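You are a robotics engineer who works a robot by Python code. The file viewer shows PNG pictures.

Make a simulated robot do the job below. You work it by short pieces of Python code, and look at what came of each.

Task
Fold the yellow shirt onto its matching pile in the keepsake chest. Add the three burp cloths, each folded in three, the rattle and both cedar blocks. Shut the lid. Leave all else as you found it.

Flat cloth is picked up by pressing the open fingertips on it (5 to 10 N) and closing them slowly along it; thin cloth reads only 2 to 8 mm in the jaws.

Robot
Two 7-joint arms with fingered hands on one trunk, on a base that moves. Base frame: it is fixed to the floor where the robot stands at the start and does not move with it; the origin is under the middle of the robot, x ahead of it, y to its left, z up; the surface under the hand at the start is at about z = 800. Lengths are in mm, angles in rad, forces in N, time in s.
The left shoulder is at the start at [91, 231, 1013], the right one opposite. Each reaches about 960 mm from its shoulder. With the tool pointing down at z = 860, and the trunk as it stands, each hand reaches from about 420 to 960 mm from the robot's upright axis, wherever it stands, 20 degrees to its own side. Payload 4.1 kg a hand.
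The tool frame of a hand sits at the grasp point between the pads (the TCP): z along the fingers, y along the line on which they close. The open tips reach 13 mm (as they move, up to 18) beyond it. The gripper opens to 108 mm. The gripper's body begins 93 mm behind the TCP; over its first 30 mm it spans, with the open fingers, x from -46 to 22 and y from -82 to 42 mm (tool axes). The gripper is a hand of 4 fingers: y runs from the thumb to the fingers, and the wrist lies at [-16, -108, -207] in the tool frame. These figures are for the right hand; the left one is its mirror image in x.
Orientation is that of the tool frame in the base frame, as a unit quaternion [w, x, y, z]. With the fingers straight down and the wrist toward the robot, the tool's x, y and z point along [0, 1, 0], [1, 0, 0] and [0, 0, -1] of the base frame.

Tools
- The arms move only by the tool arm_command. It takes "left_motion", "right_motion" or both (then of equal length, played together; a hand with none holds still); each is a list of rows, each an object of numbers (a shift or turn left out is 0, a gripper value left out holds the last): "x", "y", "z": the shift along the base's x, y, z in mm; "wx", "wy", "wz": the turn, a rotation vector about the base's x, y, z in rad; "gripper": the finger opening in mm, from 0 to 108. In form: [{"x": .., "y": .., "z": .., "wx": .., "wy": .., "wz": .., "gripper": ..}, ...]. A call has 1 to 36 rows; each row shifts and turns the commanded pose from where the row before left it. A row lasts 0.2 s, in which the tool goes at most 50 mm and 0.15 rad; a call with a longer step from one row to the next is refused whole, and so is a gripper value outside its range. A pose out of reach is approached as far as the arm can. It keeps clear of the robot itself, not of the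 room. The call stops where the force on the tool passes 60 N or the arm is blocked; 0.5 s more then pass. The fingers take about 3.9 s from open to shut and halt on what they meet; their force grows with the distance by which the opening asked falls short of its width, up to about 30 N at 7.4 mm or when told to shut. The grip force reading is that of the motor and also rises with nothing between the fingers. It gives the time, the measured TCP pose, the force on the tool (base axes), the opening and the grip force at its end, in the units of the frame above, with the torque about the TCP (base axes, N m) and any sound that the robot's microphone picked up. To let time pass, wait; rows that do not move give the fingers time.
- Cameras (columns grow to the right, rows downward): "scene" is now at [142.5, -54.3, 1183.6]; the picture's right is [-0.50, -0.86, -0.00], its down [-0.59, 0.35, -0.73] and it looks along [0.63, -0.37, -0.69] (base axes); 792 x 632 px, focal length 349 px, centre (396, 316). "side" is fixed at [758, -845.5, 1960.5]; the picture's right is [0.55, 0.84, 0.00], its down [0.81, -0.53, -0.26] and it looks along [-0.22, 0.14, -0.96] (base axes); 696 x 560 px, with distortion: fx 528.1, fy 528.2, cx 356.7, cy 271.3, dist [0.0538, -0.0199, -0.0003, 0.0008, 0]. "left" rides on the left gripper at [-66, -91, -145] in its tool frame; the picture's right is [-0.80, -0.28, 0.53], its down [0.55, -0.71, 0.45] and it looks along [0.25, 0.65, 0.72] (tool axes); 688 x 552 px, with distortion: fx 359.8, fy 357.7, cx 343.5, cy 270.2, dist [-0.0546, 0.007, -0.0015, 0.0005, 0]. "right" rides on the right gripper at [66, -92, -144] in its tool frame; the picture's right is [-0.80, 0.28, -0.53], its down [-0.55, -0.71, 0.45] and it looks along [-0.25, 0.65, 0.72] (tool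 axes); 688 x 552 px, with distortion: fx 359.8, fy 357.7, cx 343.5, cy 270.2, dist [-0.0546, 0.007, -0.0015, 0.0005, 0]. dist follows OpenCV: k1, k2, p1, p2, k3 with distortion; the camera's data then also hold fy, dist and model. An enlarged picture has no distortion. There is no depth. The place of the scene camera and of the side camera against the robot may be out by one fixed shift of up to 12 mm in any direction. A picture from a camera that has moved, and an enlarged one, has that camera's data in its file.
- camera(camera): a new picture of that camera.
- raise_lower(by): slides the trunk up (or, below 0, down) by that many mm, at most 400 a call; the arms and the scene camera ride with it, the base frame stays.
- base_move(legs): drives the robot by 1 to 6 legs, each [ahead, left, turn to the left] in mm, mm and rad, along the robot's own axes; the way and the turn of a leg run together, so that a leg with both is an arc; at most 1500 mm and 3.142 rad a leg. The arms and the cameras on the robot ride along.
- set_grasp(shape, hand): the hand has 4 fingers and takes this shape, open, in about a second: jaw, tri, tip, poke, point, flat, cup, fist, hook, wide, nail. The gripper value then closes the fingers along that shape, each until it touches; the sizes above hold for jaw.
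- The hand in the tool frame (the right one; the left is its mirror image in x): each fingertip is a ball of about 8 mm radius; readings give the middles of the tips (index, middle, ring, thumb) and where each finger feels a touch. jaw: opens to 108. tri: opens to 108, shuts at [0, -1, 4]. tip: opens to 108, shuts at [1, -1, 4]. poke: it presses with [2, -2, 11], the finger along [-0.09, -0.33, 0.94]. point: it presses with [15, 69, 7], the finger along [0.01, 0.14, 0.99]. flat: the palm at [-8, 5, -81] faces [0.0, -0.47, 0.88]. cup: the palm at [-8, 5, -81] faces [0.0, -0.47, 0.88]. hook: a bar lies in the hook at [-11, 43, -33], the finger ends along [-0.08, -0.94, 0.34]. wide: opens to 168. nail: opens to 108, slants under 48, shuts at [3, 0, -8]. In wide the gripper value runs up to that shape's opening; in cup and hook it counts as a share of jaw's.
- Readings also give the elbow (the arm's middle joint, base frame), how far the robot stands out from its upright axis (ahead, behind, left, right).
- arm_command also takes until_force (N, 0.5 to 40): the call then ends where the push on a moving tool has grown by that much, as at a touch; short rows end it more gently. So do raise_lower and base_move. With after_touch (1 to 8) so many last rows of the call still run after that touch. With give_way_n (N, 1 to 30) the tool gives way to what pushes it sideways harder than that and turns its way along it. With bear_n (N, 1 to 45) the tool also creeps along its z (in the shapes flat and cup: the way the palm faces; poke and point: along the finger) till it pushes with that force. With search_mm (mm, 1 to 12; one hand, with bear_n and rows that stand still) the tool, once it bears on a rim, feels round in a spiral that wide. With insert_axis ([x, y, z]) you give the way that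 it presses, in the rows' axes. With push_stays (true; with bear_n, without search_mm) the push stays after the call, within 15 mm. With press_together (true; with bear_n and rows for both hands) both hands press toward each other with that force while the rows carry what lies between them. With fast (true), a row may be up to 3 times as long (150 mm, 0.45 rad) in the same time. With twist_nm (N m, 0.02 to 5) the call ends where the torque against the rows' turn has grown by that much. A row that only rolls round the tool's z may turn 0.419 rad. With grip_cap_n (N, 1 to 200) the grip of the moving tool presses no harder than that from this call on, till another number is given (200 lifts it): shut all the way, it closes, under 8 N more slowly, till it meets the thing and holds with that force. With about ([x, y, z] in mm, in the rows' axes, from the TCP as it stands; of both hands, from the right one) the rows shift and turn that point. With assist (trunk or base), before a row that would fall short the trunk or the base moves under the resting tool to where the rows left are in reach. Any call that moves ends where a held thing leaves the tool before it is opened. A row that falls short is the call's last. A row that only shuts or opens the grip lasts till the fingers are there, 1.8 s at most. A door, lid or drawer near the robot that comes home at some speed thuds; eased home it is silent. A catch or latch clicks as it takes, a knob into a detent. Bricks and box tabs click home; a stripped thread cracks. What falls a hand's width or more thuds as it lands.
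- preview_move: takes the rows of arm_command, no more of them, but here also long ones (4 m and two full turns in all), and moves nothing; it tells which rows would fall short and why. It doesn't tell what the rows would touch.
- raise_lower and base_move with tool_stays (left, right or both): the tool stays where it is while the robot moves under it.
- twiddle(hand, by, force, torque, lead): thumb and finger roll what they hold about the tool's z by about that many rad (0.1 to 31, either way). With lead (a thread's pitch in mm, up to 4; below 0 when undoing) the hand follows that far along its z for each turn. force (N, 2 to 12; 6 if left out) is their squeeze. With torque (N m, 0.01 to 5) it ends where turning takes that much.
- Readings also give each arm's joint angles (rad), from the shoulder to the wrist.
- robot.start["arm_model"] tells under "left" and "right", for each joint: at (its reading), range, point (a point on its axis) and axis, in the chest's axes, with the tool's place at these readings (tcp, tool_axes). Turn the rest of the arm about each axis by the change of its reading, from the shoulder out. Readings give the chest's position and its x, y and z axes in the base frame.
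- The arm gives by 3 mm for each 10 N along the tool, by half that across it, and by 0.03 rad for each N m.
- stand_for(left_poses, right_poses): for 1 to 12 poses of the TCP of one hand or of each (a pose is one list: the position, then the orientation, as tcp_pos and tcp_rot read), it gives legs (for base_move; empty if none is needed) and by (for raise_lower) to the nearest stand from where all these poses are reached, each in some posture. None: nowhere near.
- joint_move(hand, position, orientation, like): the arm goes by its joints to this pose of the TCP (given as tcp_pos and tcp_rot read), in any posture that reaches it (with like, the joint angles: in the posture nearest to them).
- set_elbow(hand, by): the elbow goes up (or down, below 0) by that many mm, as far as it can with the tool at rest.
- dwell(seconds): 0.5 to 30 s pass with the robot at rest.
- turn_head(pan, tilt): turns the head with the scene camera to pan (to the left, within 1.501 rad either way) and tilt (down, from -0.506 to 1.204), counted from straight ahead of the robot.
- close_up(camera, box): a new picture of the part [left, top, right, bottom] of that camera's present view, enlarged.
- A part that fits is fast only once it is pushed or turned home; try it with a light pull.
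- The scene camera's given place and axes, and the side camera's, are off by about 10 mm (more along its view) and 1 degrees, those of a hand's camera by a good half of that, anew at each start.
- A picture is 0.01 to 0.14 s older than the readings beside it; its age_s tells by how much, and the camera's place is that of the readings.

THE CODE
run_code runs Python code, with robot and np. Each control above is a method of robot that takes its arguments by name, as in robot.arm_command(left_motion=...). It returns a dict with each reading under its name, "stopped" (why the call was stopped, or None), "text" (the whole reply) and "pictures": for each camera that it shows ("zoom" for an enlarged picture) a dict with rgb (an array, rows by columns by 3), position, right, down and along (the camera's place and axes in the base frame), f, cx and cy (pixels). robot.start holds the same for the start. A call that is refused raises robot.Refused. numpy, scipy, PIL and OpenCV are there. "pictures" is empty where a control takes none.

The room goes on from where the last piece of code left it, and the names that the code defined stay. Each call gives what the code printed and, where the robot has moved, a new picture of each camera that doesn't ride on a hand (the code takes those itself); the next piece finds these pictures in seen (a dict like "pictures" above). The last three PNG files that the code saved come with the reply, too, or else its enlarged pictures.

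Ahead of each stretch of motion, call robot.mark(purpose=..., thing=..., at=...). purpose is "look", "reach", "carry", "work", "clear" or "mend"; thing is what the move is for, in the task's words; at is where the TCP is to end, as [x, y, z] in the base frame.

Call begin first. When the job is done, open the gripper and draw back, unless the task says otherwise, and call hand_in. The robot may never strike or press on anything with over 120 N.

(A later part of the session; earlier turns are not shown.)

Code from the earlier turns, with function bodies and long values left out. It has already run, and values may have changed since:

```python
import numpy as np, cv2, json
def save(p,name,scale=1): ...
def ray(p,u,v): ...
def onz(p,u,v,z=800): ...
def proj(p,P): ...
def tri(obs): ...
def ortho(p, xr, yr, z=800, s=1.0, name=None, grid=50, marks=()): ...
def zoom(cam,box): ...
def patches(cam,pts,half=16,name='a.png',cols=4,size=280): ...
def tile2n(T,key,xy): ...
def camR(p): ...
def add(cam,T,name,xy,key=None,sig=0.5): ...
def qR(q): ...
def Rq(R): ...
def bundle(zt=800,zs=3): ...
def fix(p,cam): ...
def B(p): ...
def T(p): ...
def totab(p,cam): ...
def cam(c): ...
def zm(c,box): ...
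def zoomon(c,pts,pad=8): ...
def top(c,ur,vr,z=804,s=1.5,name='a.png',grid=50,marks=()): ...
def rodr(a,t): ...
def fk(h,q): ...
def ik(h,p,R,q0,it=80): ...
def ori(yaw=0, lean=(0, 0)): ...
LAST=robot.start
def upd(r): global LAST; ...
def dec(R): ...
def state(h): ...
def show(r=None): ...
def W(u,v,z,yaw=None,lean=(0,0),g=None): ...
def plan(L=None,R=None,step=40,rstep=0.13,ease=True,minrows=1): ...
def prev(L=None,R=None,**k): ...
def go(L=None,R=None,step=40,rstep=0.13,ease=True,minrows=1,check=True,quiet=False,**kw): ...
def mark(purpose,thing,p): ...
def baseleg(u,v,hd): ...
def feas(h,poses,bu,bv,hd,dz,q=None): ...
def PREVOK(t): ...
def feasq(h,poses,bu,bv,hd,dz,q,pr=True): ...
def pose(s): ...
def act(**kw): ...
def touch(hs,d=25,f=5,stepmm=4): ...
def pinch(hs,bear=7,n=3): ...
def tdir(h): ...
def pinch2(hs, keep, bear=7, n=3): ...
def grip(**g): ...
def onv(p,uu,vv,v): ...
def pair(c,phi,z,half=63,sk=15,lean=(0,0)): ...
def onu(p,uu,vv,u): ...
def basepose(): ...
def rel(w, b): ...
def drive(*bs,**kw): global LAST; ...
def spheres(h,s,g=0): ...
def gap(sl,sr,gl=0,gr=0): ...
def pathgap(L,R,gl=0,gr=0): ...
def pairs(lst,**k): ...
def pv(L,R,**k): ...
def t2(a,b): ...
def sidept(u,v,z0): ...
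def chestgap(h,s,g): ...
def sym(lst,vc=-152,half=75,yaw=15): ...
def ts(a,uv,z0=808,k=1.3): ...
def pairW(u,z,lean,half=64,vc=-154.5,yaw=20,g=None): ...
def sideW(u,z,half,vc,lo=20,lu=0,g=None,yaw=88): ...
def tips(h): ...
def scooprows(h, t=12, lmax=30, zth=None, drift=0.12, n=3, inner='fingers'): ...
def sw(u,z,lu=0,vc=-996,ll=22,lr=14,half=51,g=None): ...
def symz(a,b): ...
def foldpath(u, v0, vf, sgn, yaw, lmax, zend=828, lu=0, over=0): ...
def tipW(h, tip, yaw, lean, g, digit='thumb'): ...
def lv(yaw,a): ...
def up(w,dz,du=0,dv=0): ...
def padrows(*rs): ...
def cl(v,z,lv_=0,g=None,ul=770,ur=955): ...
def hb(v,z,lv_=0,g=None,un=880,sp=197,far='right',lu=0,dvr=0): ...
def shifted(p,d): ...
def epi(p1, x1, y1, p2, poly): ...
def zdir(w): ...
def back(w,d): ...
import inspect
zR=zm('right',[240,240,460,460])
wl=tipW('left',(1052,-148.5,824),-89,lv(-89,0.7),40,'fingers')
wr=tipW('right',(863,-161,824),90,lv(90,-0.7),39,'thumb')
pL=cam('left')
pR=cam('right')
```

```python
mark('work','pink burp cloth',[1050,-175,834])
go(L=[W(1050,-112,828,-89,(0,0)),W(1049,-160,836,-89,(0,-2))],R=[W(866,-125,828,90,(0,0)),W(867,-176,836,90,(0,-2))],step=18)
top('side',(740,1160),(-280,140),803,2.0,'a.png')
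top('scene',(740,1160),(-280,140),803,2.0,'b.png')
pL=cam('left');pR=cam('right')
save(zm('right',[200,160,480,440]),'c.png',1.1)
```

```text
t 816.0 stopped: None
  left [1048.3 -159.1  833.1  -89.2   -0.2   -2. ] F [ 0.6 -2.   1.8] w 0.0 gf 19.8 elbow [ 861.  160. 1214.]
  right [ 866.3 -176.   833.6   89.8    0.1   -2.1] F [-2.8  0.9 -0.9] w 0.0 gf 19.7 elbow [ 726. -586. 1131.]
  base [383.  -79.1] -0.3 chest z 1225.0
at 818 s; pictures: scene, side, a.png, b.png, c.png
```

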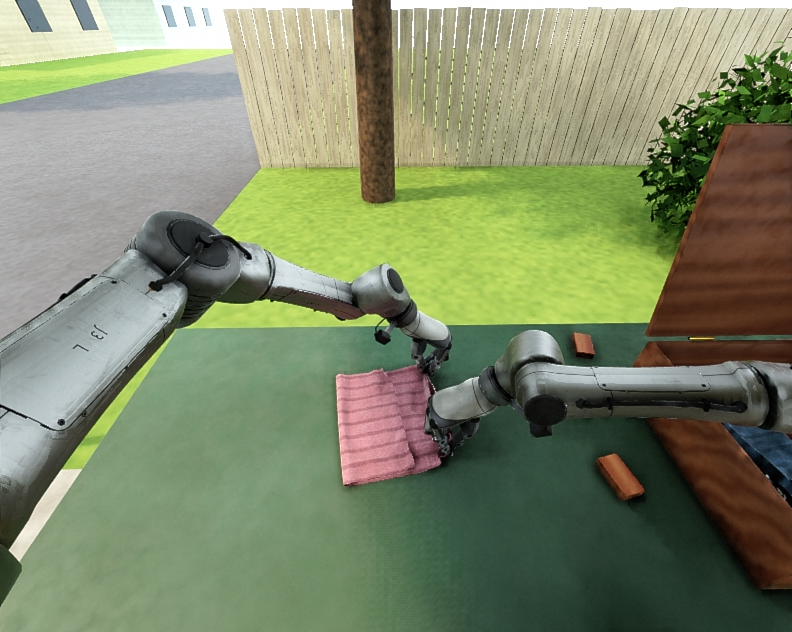

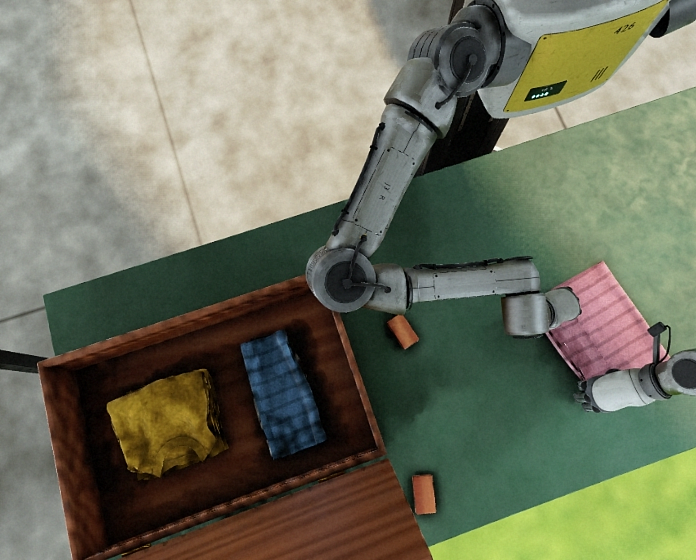

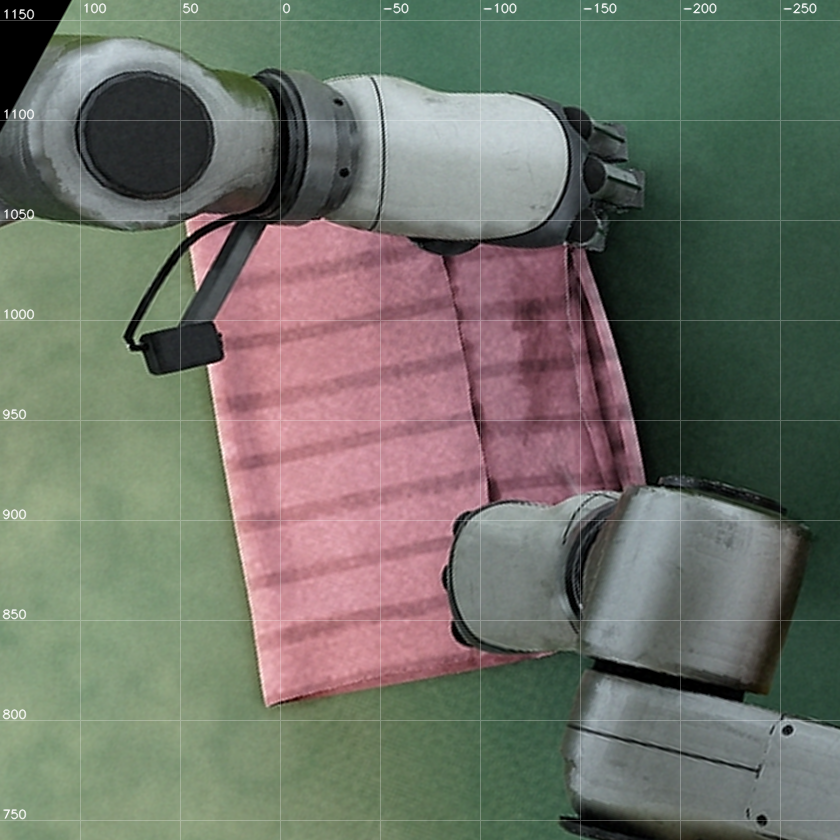

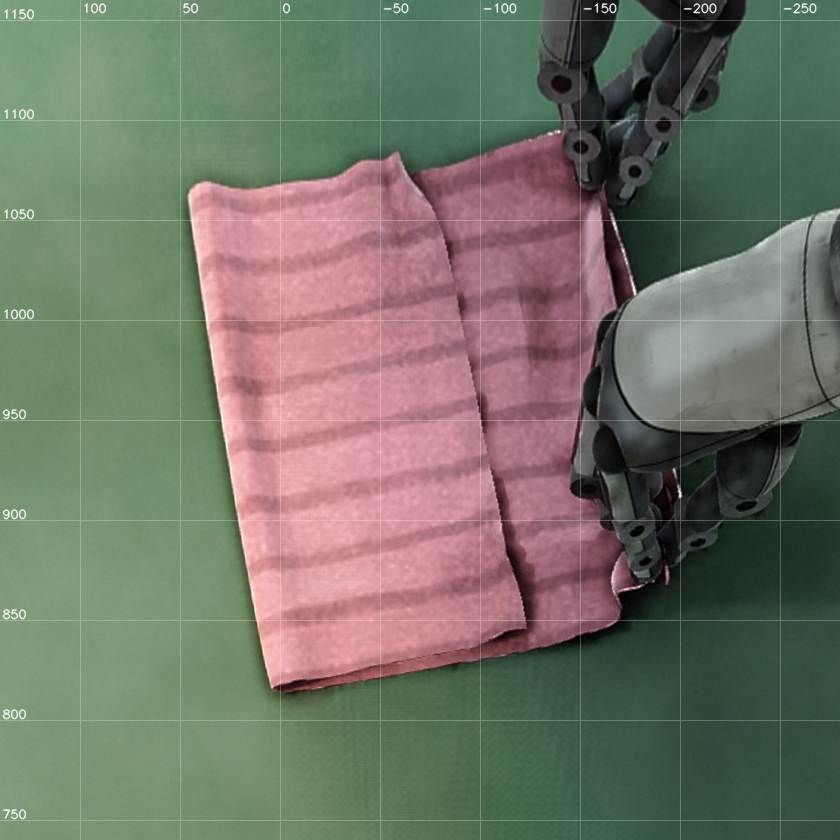

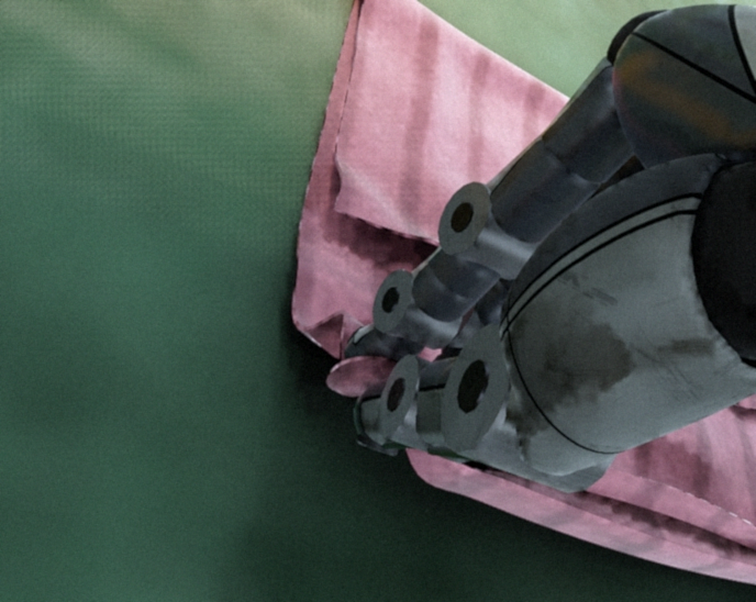

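```python
save(zm('right',[280,250,390,350]),'a.png',1.2)
save(zoomon('scene',[(820,-100,800),(900,-220,850),(820,-220,800),(900,-100,850)]),'b.png',1.2)
save(zm('left',[300,100,688,400]),'c.png',1.4)
```

```text
at 822 s; pictures: a.png, b.png, c.png
```

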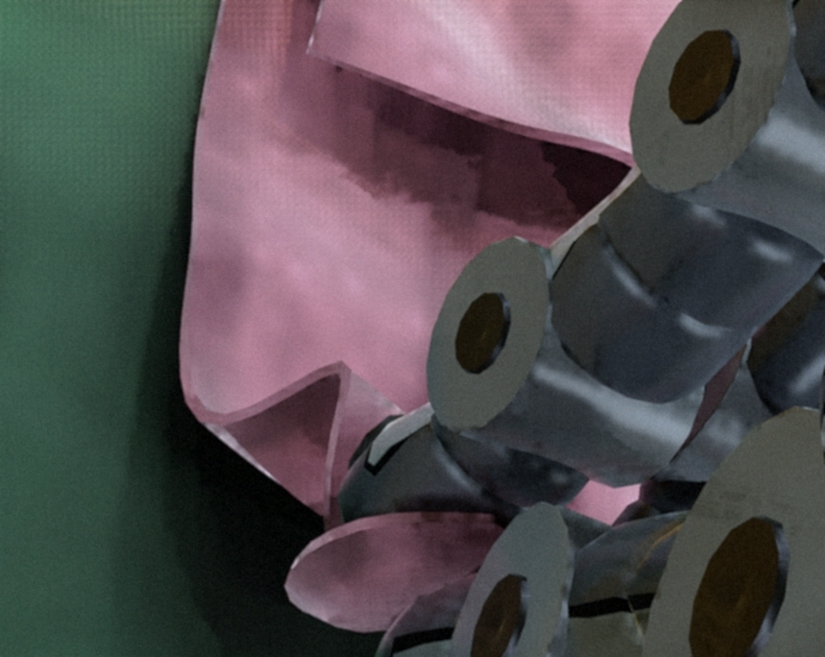

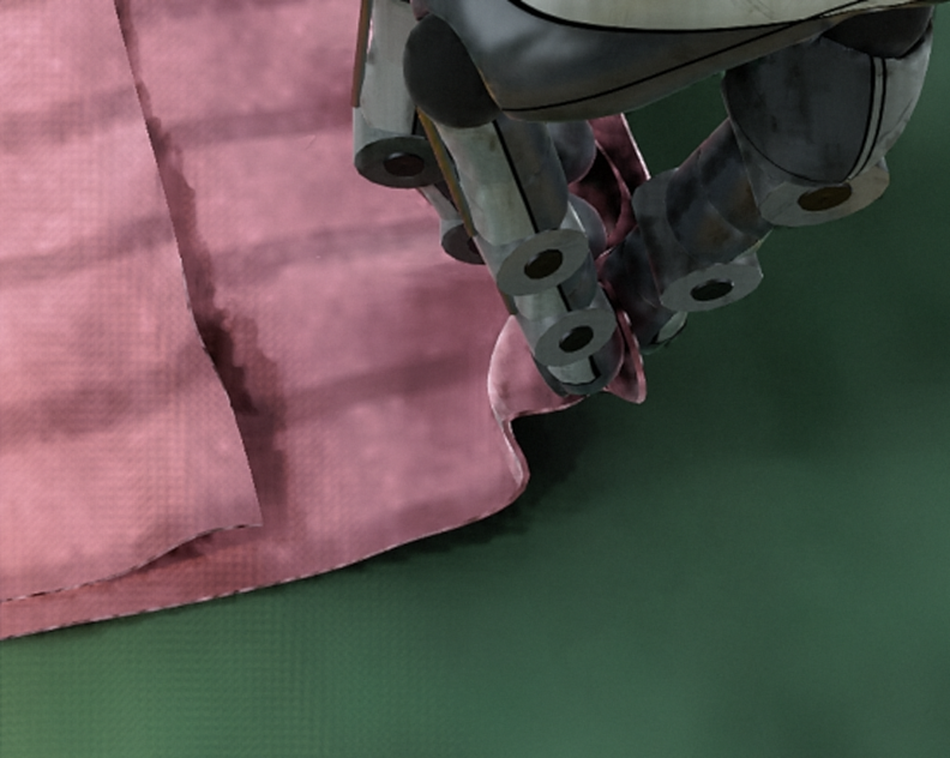

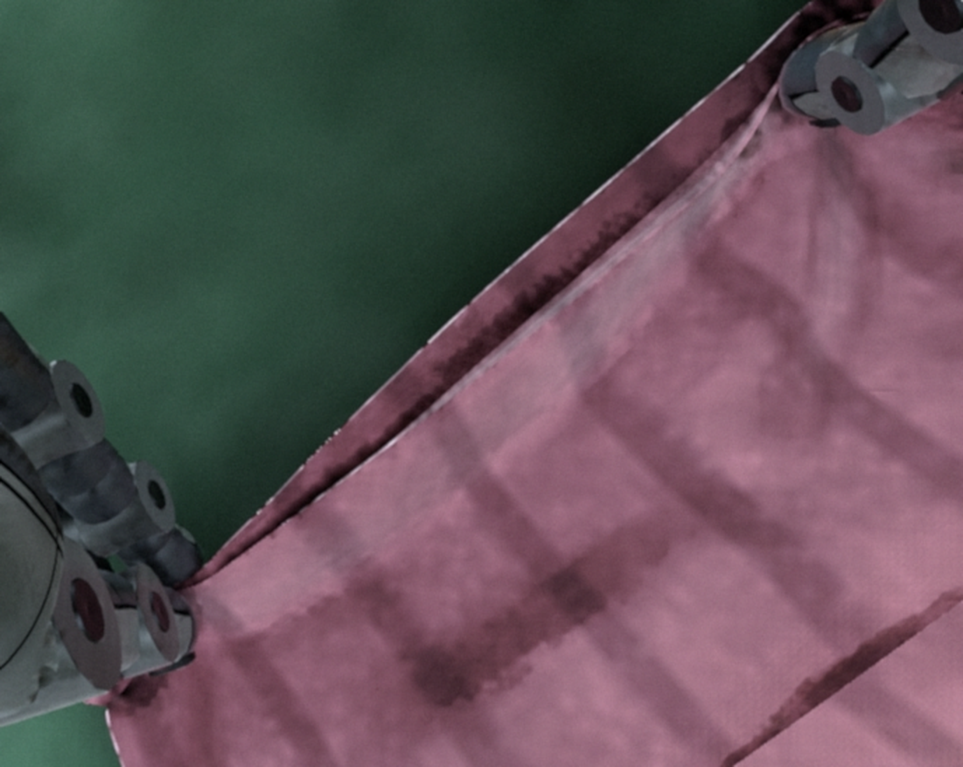

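```python
SKa=9.3;SKo=np.array([807.,7.])
def sk(w,ds=0):
    s=w['s'].copy();a=np.radians(SKa);Rm=np.array([[np.cos(a),-np.sin(a)],[np.sin(a),np.cos(a)]])
    s[:2]=SKo+Rm@(s[:2]+[0,ds]);s[3]+=SKa;s[4:6]=Rm@s[4:6];return dict(s=s,g=w['g'])
def unsk(p):
    a=np.radians(SKa);Rm=np.array([[np.cos(a),-np.sin(a)],[np.sin(a),np.cos(a)]]);return Rm.T@(np.array(p[:2])-SKo)
Lp=[sk(w,-3.5) for w in foldpath(212,-207,-140,1,-92,14,zend=830)]
Rp=[sk(w,6) for w in foldpath(30,-210,-140,1,87,14,zend=830)]
for a,b in zip(Lp,Rp): print(a['s'].round(1),b['s'].round(1))
print(pv(Lp,Rp,step=20),pathgap(Lp,Rp))
print(feasq('right',Rp,*basepose(),239,np.array(LAST['right_joint angles']),True))
print(feasq('left',Lp,*basepose(),239,np.array(LAST['left_joint angles']),True))
```

```text
[1048.5 -155.9  845.5  -82.7   -0.2    1.4] [ 867.8 -178.4  847.    96.3   -0.2    1.4]
[1044.5 -131.8  868.1  -82.7   -0.7    4.1] [ 863.6 -153.2  870.6   96.3   -0.7    4.1]
[1038.5  -95.   875.1  -82.7   -1.2    7.6] [ 857.3 -114.8  877.9   96.3   -1.2    7.6]
[1032.2  -56.4  857.5  -82.7   -1.9   11.3] [850.7 -74.5 859.5  96.3  -1.9  11.3]
[1029.2  -38.2  830.   -82.7   -2.3   13.8] [847.6 -55.3 830.   96.3  -2.3  13.8]
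(10, 'every row is in reach') [(83, 20, 11), (82, 20, 11), (81, 20, 11), (80, 20, 11), (80, 20, 11)]
    [ 867.7633932  -178.42075133  846.95         96.3          -0.22624535    1.381598  ] 0.39 [ 0.9   0.95 -1.2   2.12  1.43 -0.91 -0.47] elbow [ 724. -572. 1115.]
    [ 863.63391057 -153.20350394  870.59068935   96.3          -0.67873605    4.14479401] 0.35 [ 0.94  0.89 -1.18  2.16  1.36 -1.   -0.33] elbow [ 741. -553. 1114.]
    [ 857.34366948 -114.79129106  877.85227485   96.3          -1.24434942    7.59878902] 0.35 [ 1.02  0.8  -1.24  2.16  1.28 -1.06 -0.18] elbow [ 770. -517. 1117.]
    [850.74154134 -74.47449748 859.5276262   96.3         -1.85521187  11.32910362] 0.41 [ 1.07  0.67 -1.33  2.11  1.19 -1.09 -0.07] elbow [ 793. -471. 1110.]
    [847.59473133 -55.25807408 830.          96.3         -2.2624535   13.81598003] 0.47 [ 1.06  0.59 -1.38  2.04  1.12 -1.11 -0.04] elbow [ 798. -443. 1092.]
[0.39, 0.35, 0.35, 0.41, 0.47]
    [1048.49910661 -155.89697663  845.495       -82.7          -0.22624535    1.381598  ] 0.83 [ 1.34  0.42 -1.69  0.97 -0.8   0.65  2.05] elbow [ 845.  198. 1160.]
    [1044.54660181 -131.76046841  868.12251695  -82.7          -0.67873605    4.14479401] 0.93 [ 1.3   0.52 -1.58  1.07 -0.88  0.66  2.07] elbow [ 839.  237. 1160.]
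    [1038.52594248  -94.99449322  875.07289164  -82.7          -1.24434942    7.59878902] 1.0 [ 1.24  0.63 -1.53  1.17 -0.86  0.65  2.  ] elbow [ 824.  282. 1154.]
    [1032.20676269  -56.40556222  857.53358508  -82.7          -1.85521187   11.32910362] 1.11 [ 1.12  0.71 -1.44  1.21 -0.83  0.65  1.86] elbow [ 801.  319. 1126.]
    [1029.22251948  -38.1818751   830.          -82.7          -2.2624535    13.81598003] 1.11 [ 1.01  0.71 -1.37  1.18 -0.81  0.67  1.75] elbow [ 783.  330. 1095.]
[0.83, 0.93, 1.0, 1.11, 1.11]
at 826 s; pictures: scene, side
```

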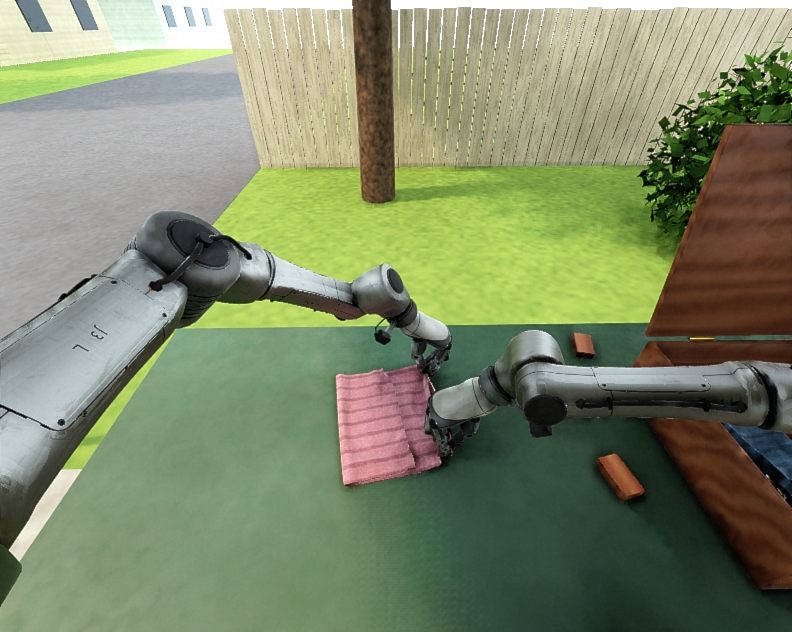

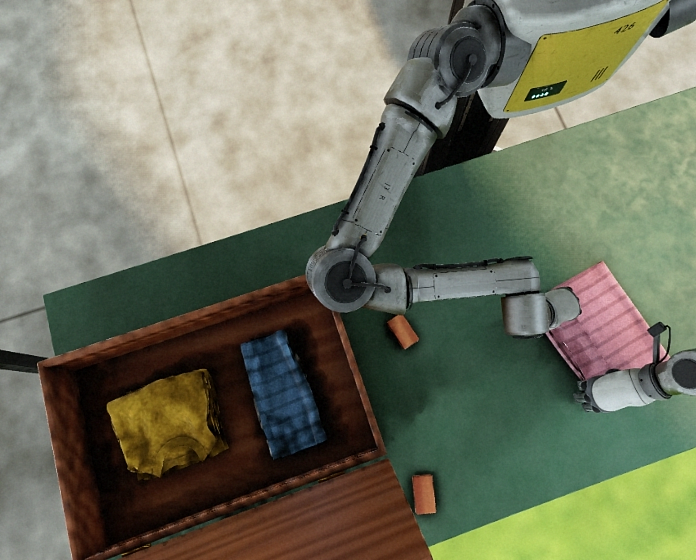

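```python
mark('work','pink burp cloth',Lp[-1]['s'])
go(L=Lp[1:],R=Rp[1:],step=18)
top('side',(760,1120),(-220,140),806,2.4,'a.png')
top('scene',(760,1120),(-220,140),806,2.4,'b.png')
pL=cam('left');pR=cam('right')
save(zm('right',[200,160,480,440]),'c.png',1.1)
```

```text
t 829.5 stopped: None
  left [1030.1  -38.7  830.   -82.8   -2.1   13.9] F [ 1.  -1.5  0.4] w 0.0 gf 20.2 elbow [ 811.  330. 1162.]
  right [848.2 -54.8 829.9  96.3  -2.4  13.6] F [-0.8  0.9  1.2] w 0.0 gf 20.2 elbow [ 816. -445. 1116.]
  base [383.  -79.1] -0.3 chest z 1224.1
at 831 s; pictures: scene, side, a.png, b.png, c.png
```

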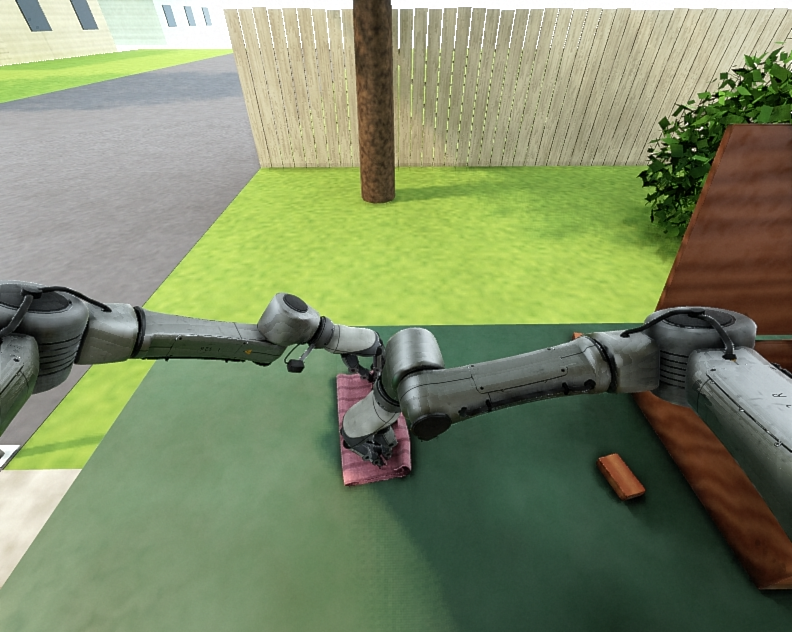

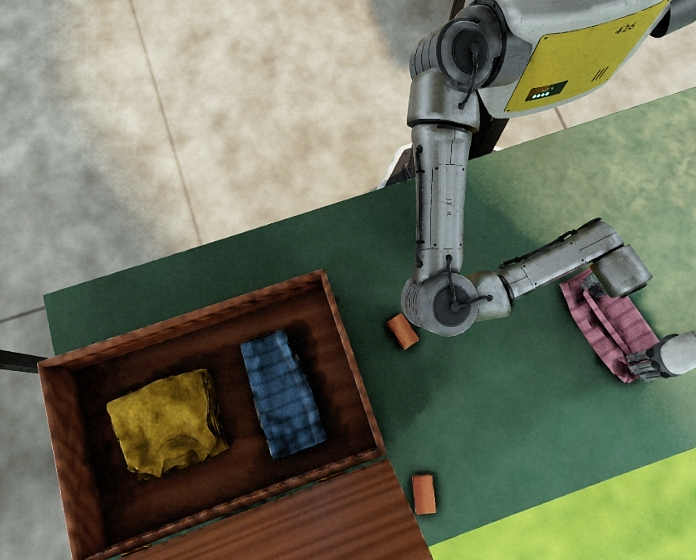

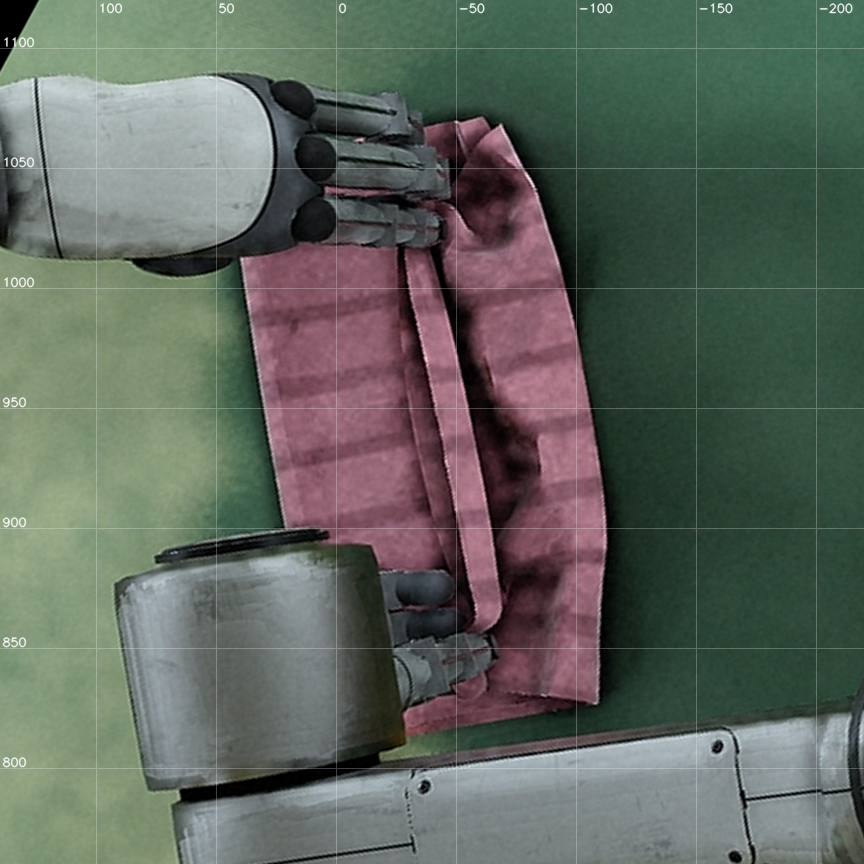

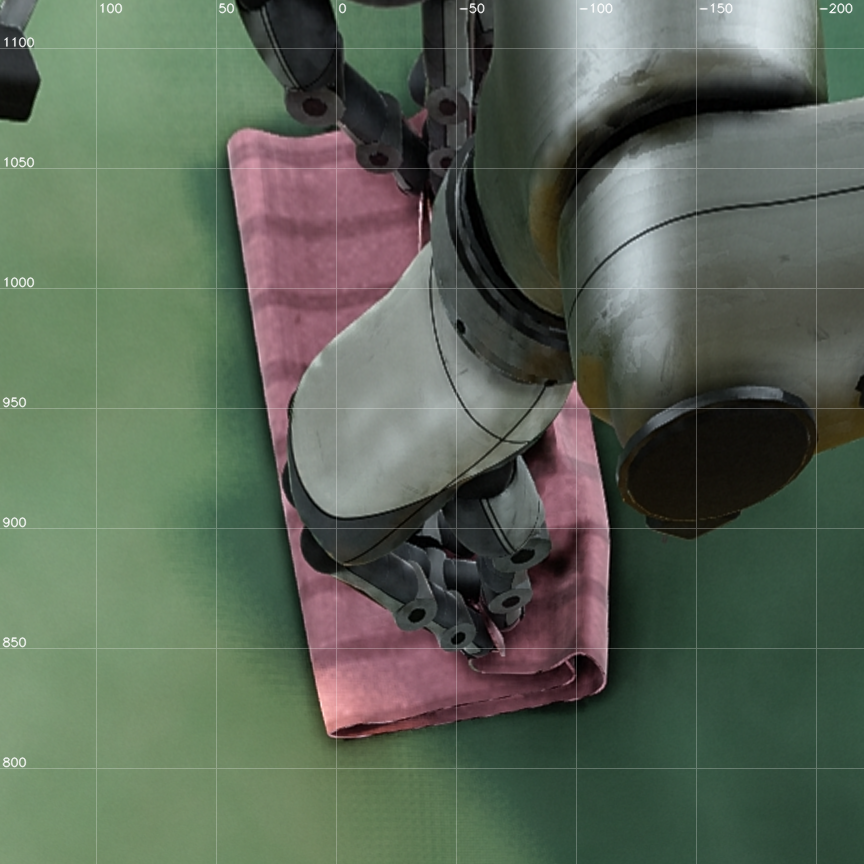

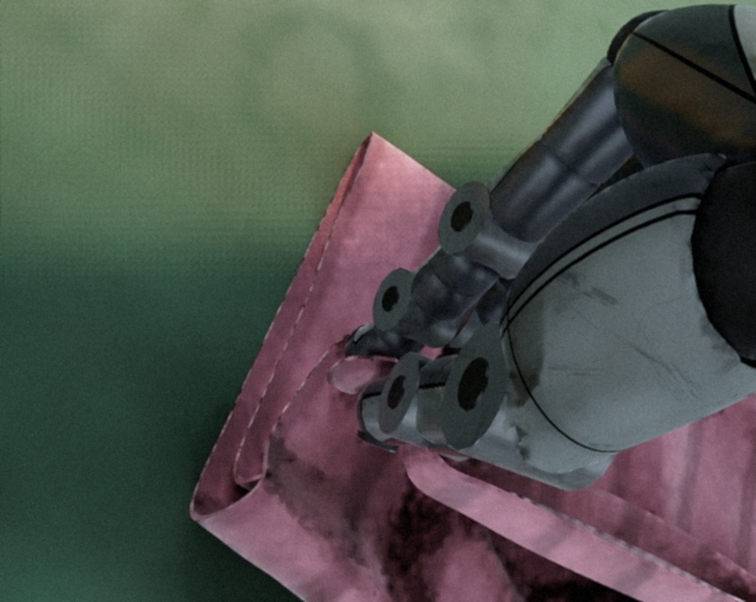

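```python
for h in ['left','right']:
    tp=tips(h);print(h,tp,[unsk(x).round(1) for x in tp])
def relL(s,z,lean,g=38): return sk(tipW('left',(212,s,z),-91,(0,lean),g,'fingers'))
def relR(s,z,lean,g=38): return sk(tipW('right',(30,s,z),88,(0,lean),g,'thumb'))
L1=[relL(-100,826,2)];R1=[relR(-100,826,2)]
L2=[relL(-80,822.5,-5),relL(-50,822,-7),relL(-22,822,-7),relL(-8,850,-4)]
R2=[relR(-80,822.5,-5),relR(-50,822,-7),relR(-22,822,-7),relR(-8,850,-4)]
for a,b in zip(L1+L2,R1+R2): print(a['s'].round(1),b['s'].round(1))
mark('work','pink burp cloth',L2[2]['s'])
go(L=L1,R=R1,minrows=7)
top('side',(760,1120),(-220,140),806,2.4,'a.png')
pL=cam('left');pR=cam('right')
save(zm('right',[200,160,480,440]),'c.png',1.1);save(zm('left',[260,120,660,440]),'b.png',1.1)
```

```text
left [[1023.   -44.6  826.1]
 [1040.1  -41.3  826.5]
 [1057.3  -36.3  829.1]
 [1028.   -30.3  823.6]] [array([204.8, -85.8]), array([222.2, -85.3]), array([240. , -83.2]), array([212.1, -72.5])]
right [[838.2 -56.1 826. ]
 [860.4 -52.9 826.2]
 [875.2 -50.3 830.4]
 [847.8 -64.8 828.3]] [array([ 20.6, -67.3]), array([ 43. , -67.7]), array([ 58. , -67.6]), array([ 28.7, -77.4])]
[1028.5  -30.6  828.6  -81.7   -0.3    2. ] [849.3 -60.  828.6  97.3  -0.3   2. ]
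[1025.3  -11.4  828.3  -81.7    0.8   -4.9] [846.2 -40.7 828.3  97.3   0.8  -4.9]
[1020.5   18.   828.8  -81.7    1.1   -6.9] [841.4 -11.3 828.8  97.3   1.1  -6.9]
[1016.    45.6  828.8  -81.7    1.1   -6.9] [836.8  16.3 828.8  97.3   1.1  -6.9]
[1013.7   59.8  855.4  -81.7    0.6   -3.9] [834.5  30.4 855.4  97.3   0.6  -3.9]
t 833.4 stopped: None
  left [1028.5  -30.7  828.3  -81.7   -0.5    1.9] F [ 1.2 -1.5  0.7] w 38.6 gf 0.1 elbow [ 835.  294. 1220.]
  right [848.5 -60.5 828.7  97.4  -0.1   2.1] F [-2.5  0.6 -0.4] w 38.9 gf 0.2 elbow [ 791. -486. 1103.]
  base [383.  -79.1] -0.3 chest z 1224.1
at 833 s; pictures: scene, side, a.png, c.png, b.png
```

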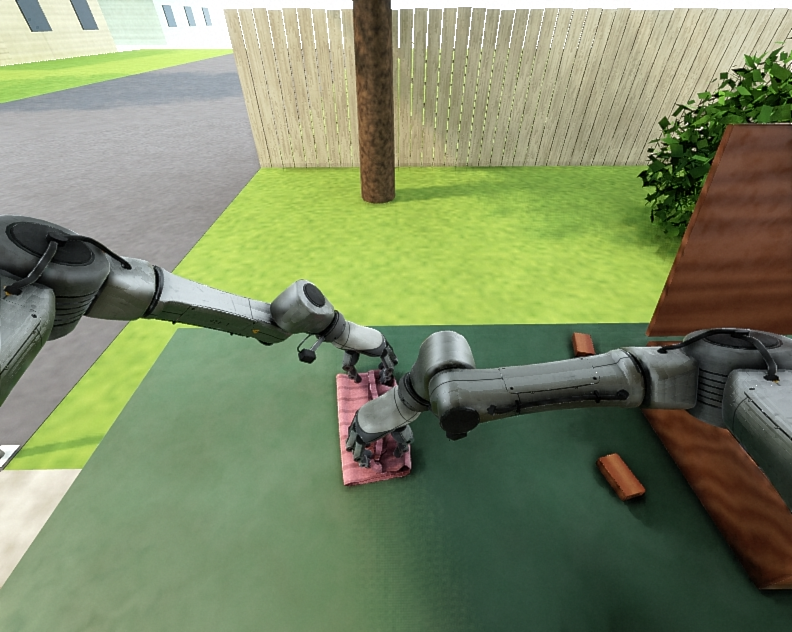

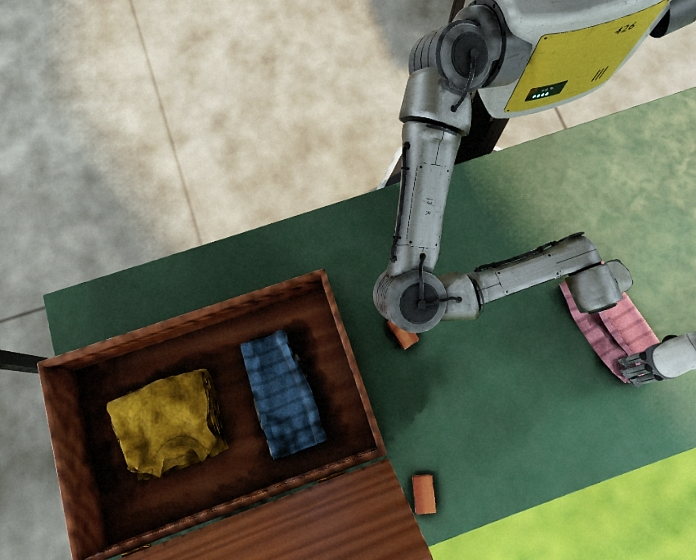

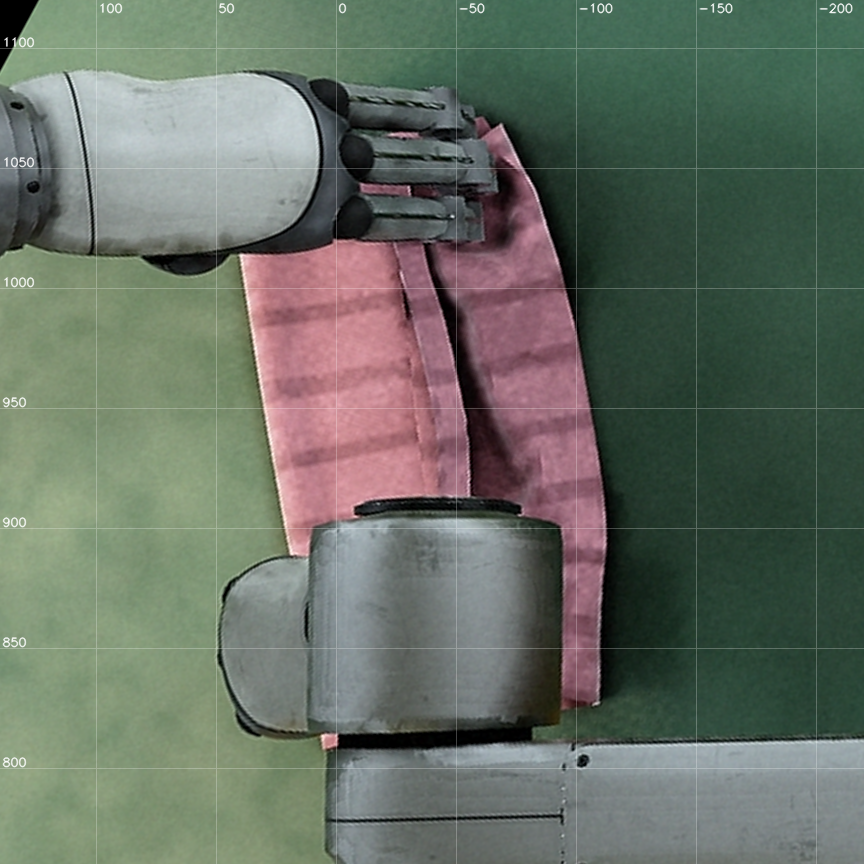

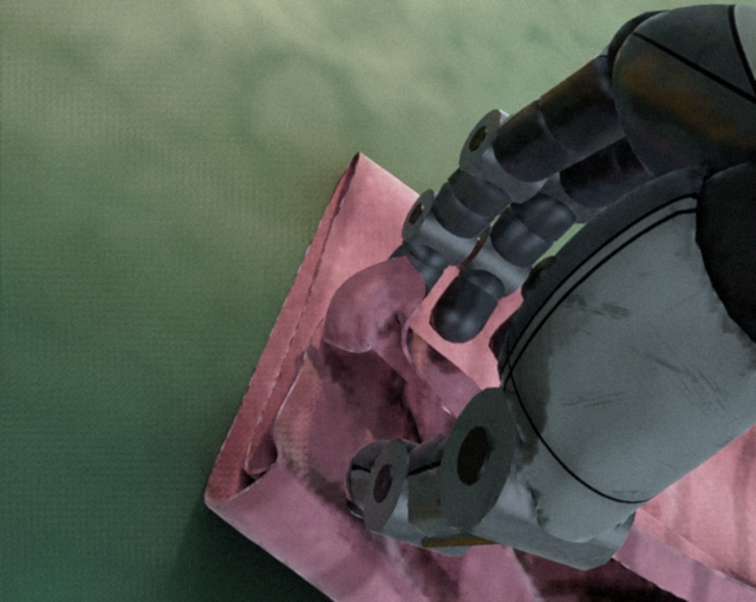

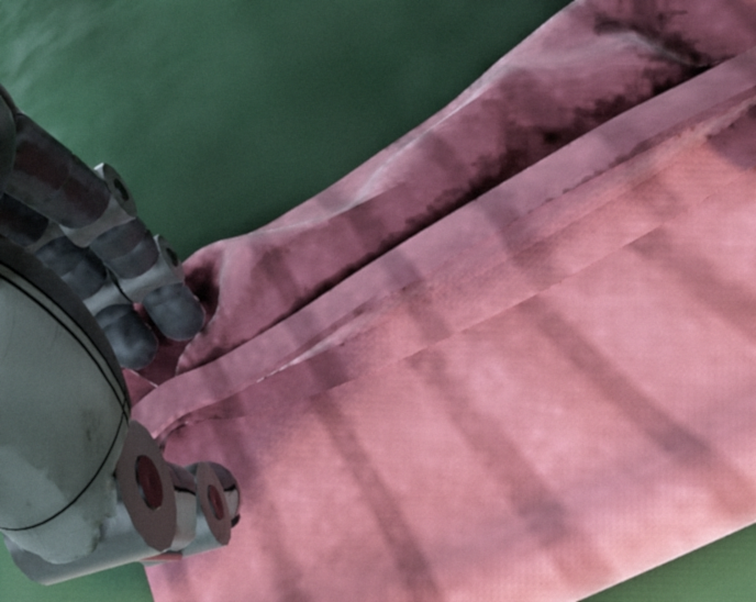

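```python
go(L=L2[:2],R=R2[:2],step=14)
top('side',(760,1120),(-220,140),806,2.4,'a.png')
pL=cam('left');pR=cam('right')
save(zm('right',[200,160,480,440]),'c.png',1.1);save(zm('left',[260,120,660,440]),'b.png',1.1)
```

```text
t 834.8 stopped: None
  left [1020.5   18.1  828.9  -81.6    1.2   -6.8] F [ 1.1 -2.6  1.5] w 38.6 gf 0.0 elbow [ 837.  290. 1260.]
  right [841.9 -11.2 828.4  97.5   1.2  -6.7] F [-1.1  0.1 -0.1] w 38.9 gf 0.1 elbow [ 787. -470. 1074.]
  base [383.  -79.2] -0.3 chest z 1224.1
at 835 s; pictures: scene, side, a.png, c.png, b.png
```

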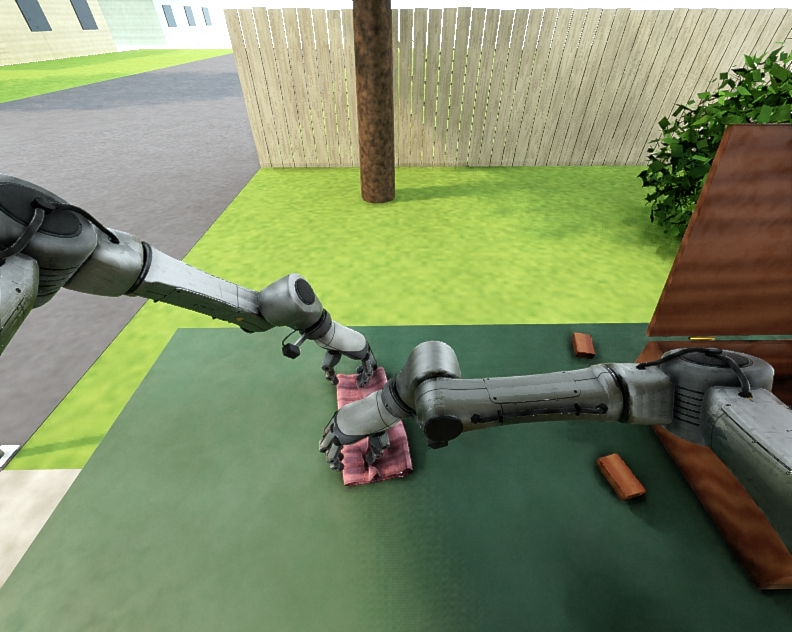

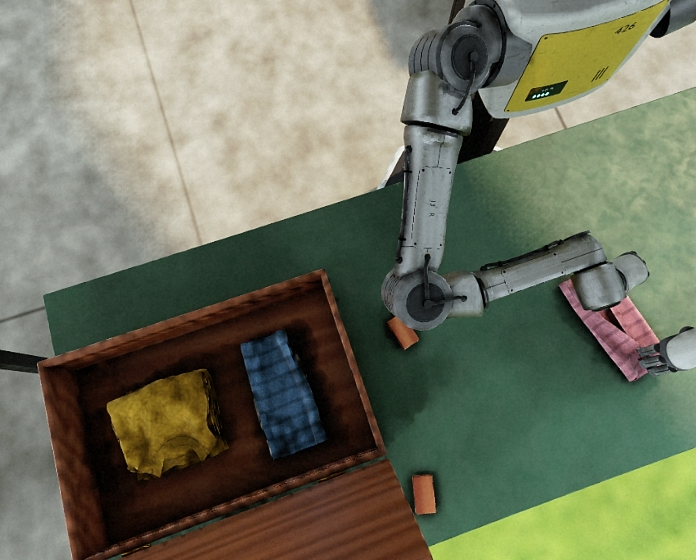

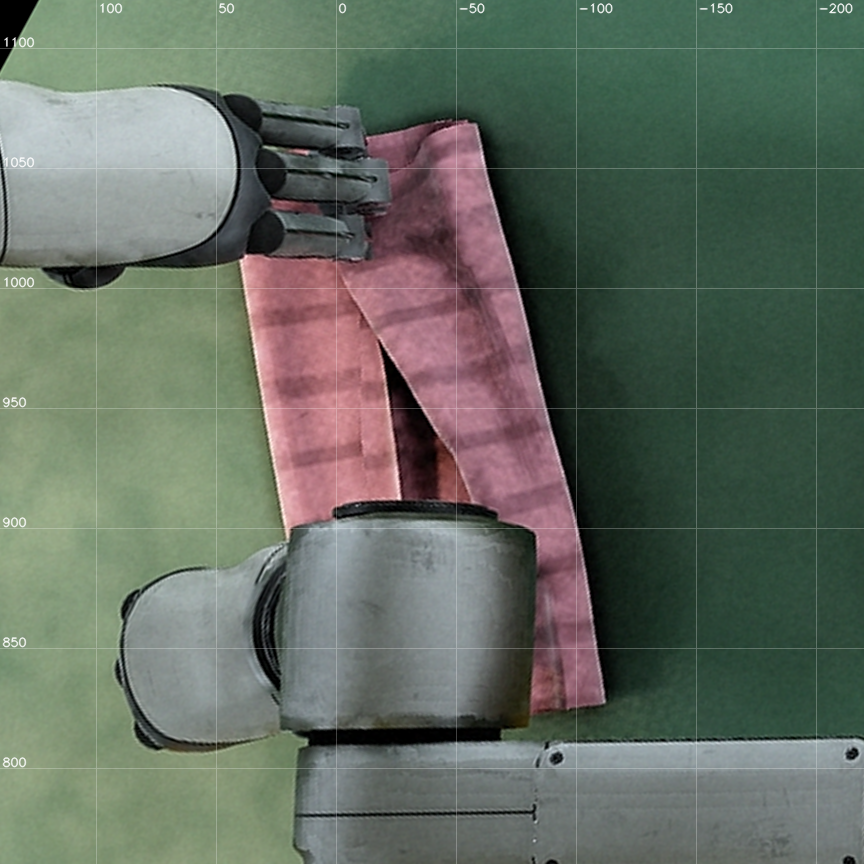

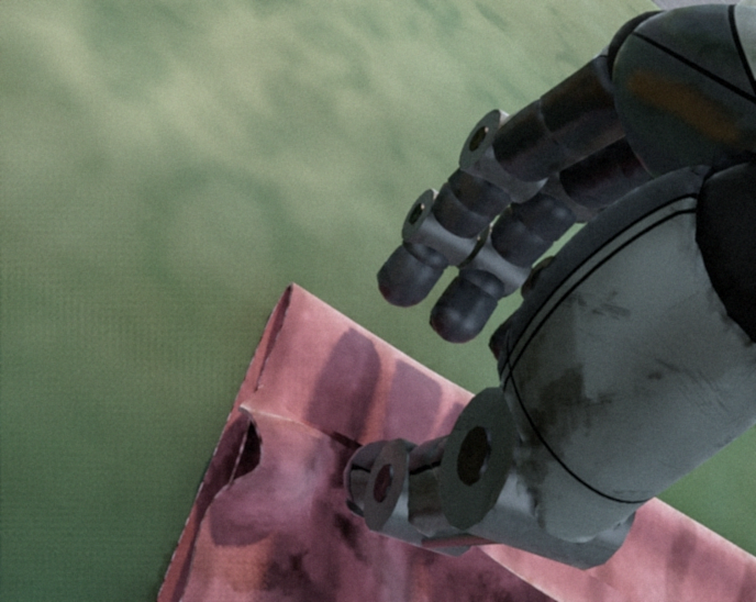

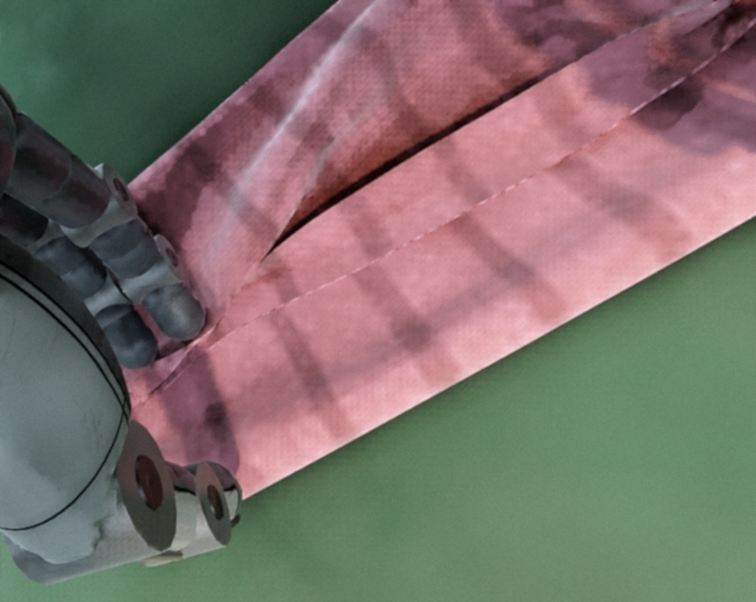

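```python
save(zoomon('scene',[(800,30,800),(900,-130,850),(800,-130,800),(900,30,850)]),'a.png',1.2)
save(zoomon('scene',[(980,70,800),(1090,-110,830),(980,-110,800),(1090,70,830)]),'b.png',1.2)
save(zm('left',[330,40,688,330]),'c.png',1.4)
```

```text
at 835 s; pictures: a.png, b.png, c.png
```

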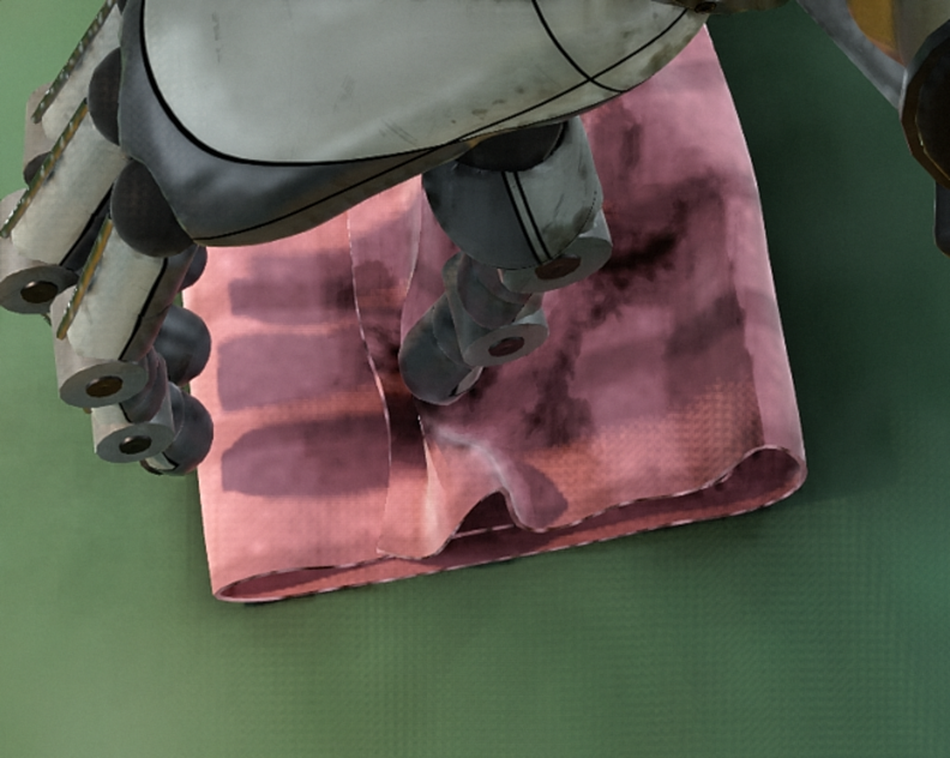

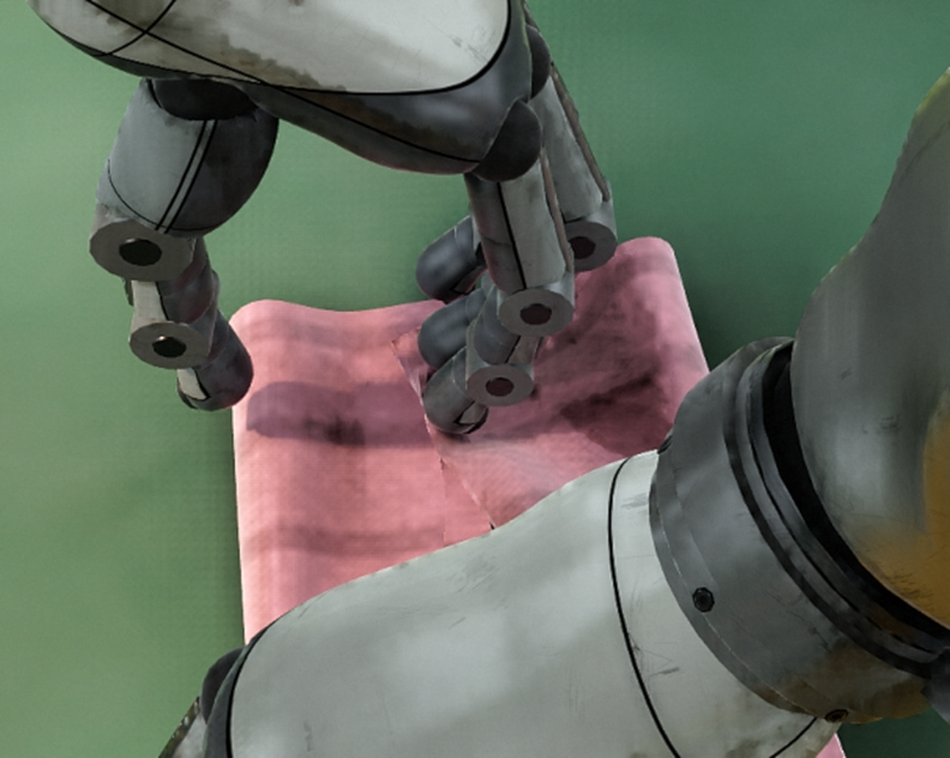

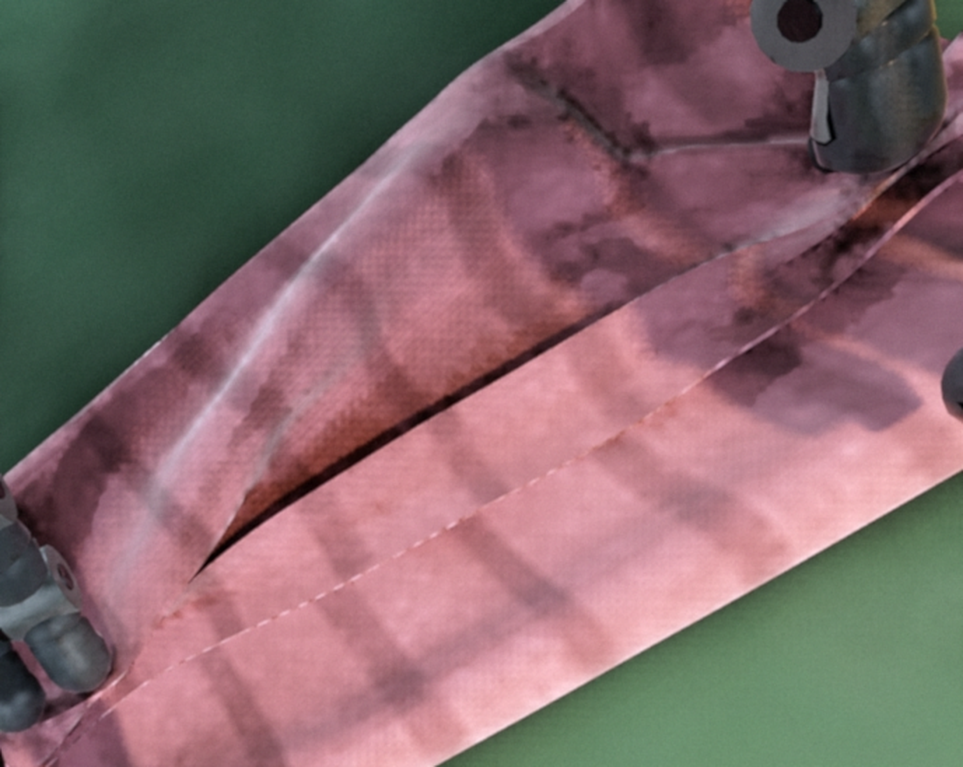

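```python
L3=[relL(-64,822,-6),relL(-78,824,-4),relL(-100,846,-1,36),relL(-122,842,1,36)]
R3=[relR(-54,834,-6),relR(-72,845,-4),relR(-104,848,-1,36),relR(-129,842,1,36)]
mark('reach','pink burp cloth',L3[-1]['s'])
go(L=L3,R=R3,step=14)
top('side',(760,1120),(-220,140),806,2.4,'a.png')
top('scene',(760,1120),(-220,140),806,2.4,'b.png')
pL=cam('left');pR=cam('right')
save(zm('left',[260,120,688,480]),'c.png',1.2)
```

```text
t 836.9 stopped: None
  left [1032.   -53.4  844.9  -81.7   -0.2    0.8] F [0.6 0.1 1. ] w 36.6 gf 0.1 elbow [ 843.  273. 1237.]
  right [854.6 -90.3 845.2  97.4  -0.2   0.4] F [-1.6  1.7  2.1] w 36.8 gf 0.1 elbow [ 780. -517. 1119.]
  base [383.  -79.1] -0.3 chest z 1224.1
at 837 s; pictures: scene, side, a.png, b.png, c.png
```

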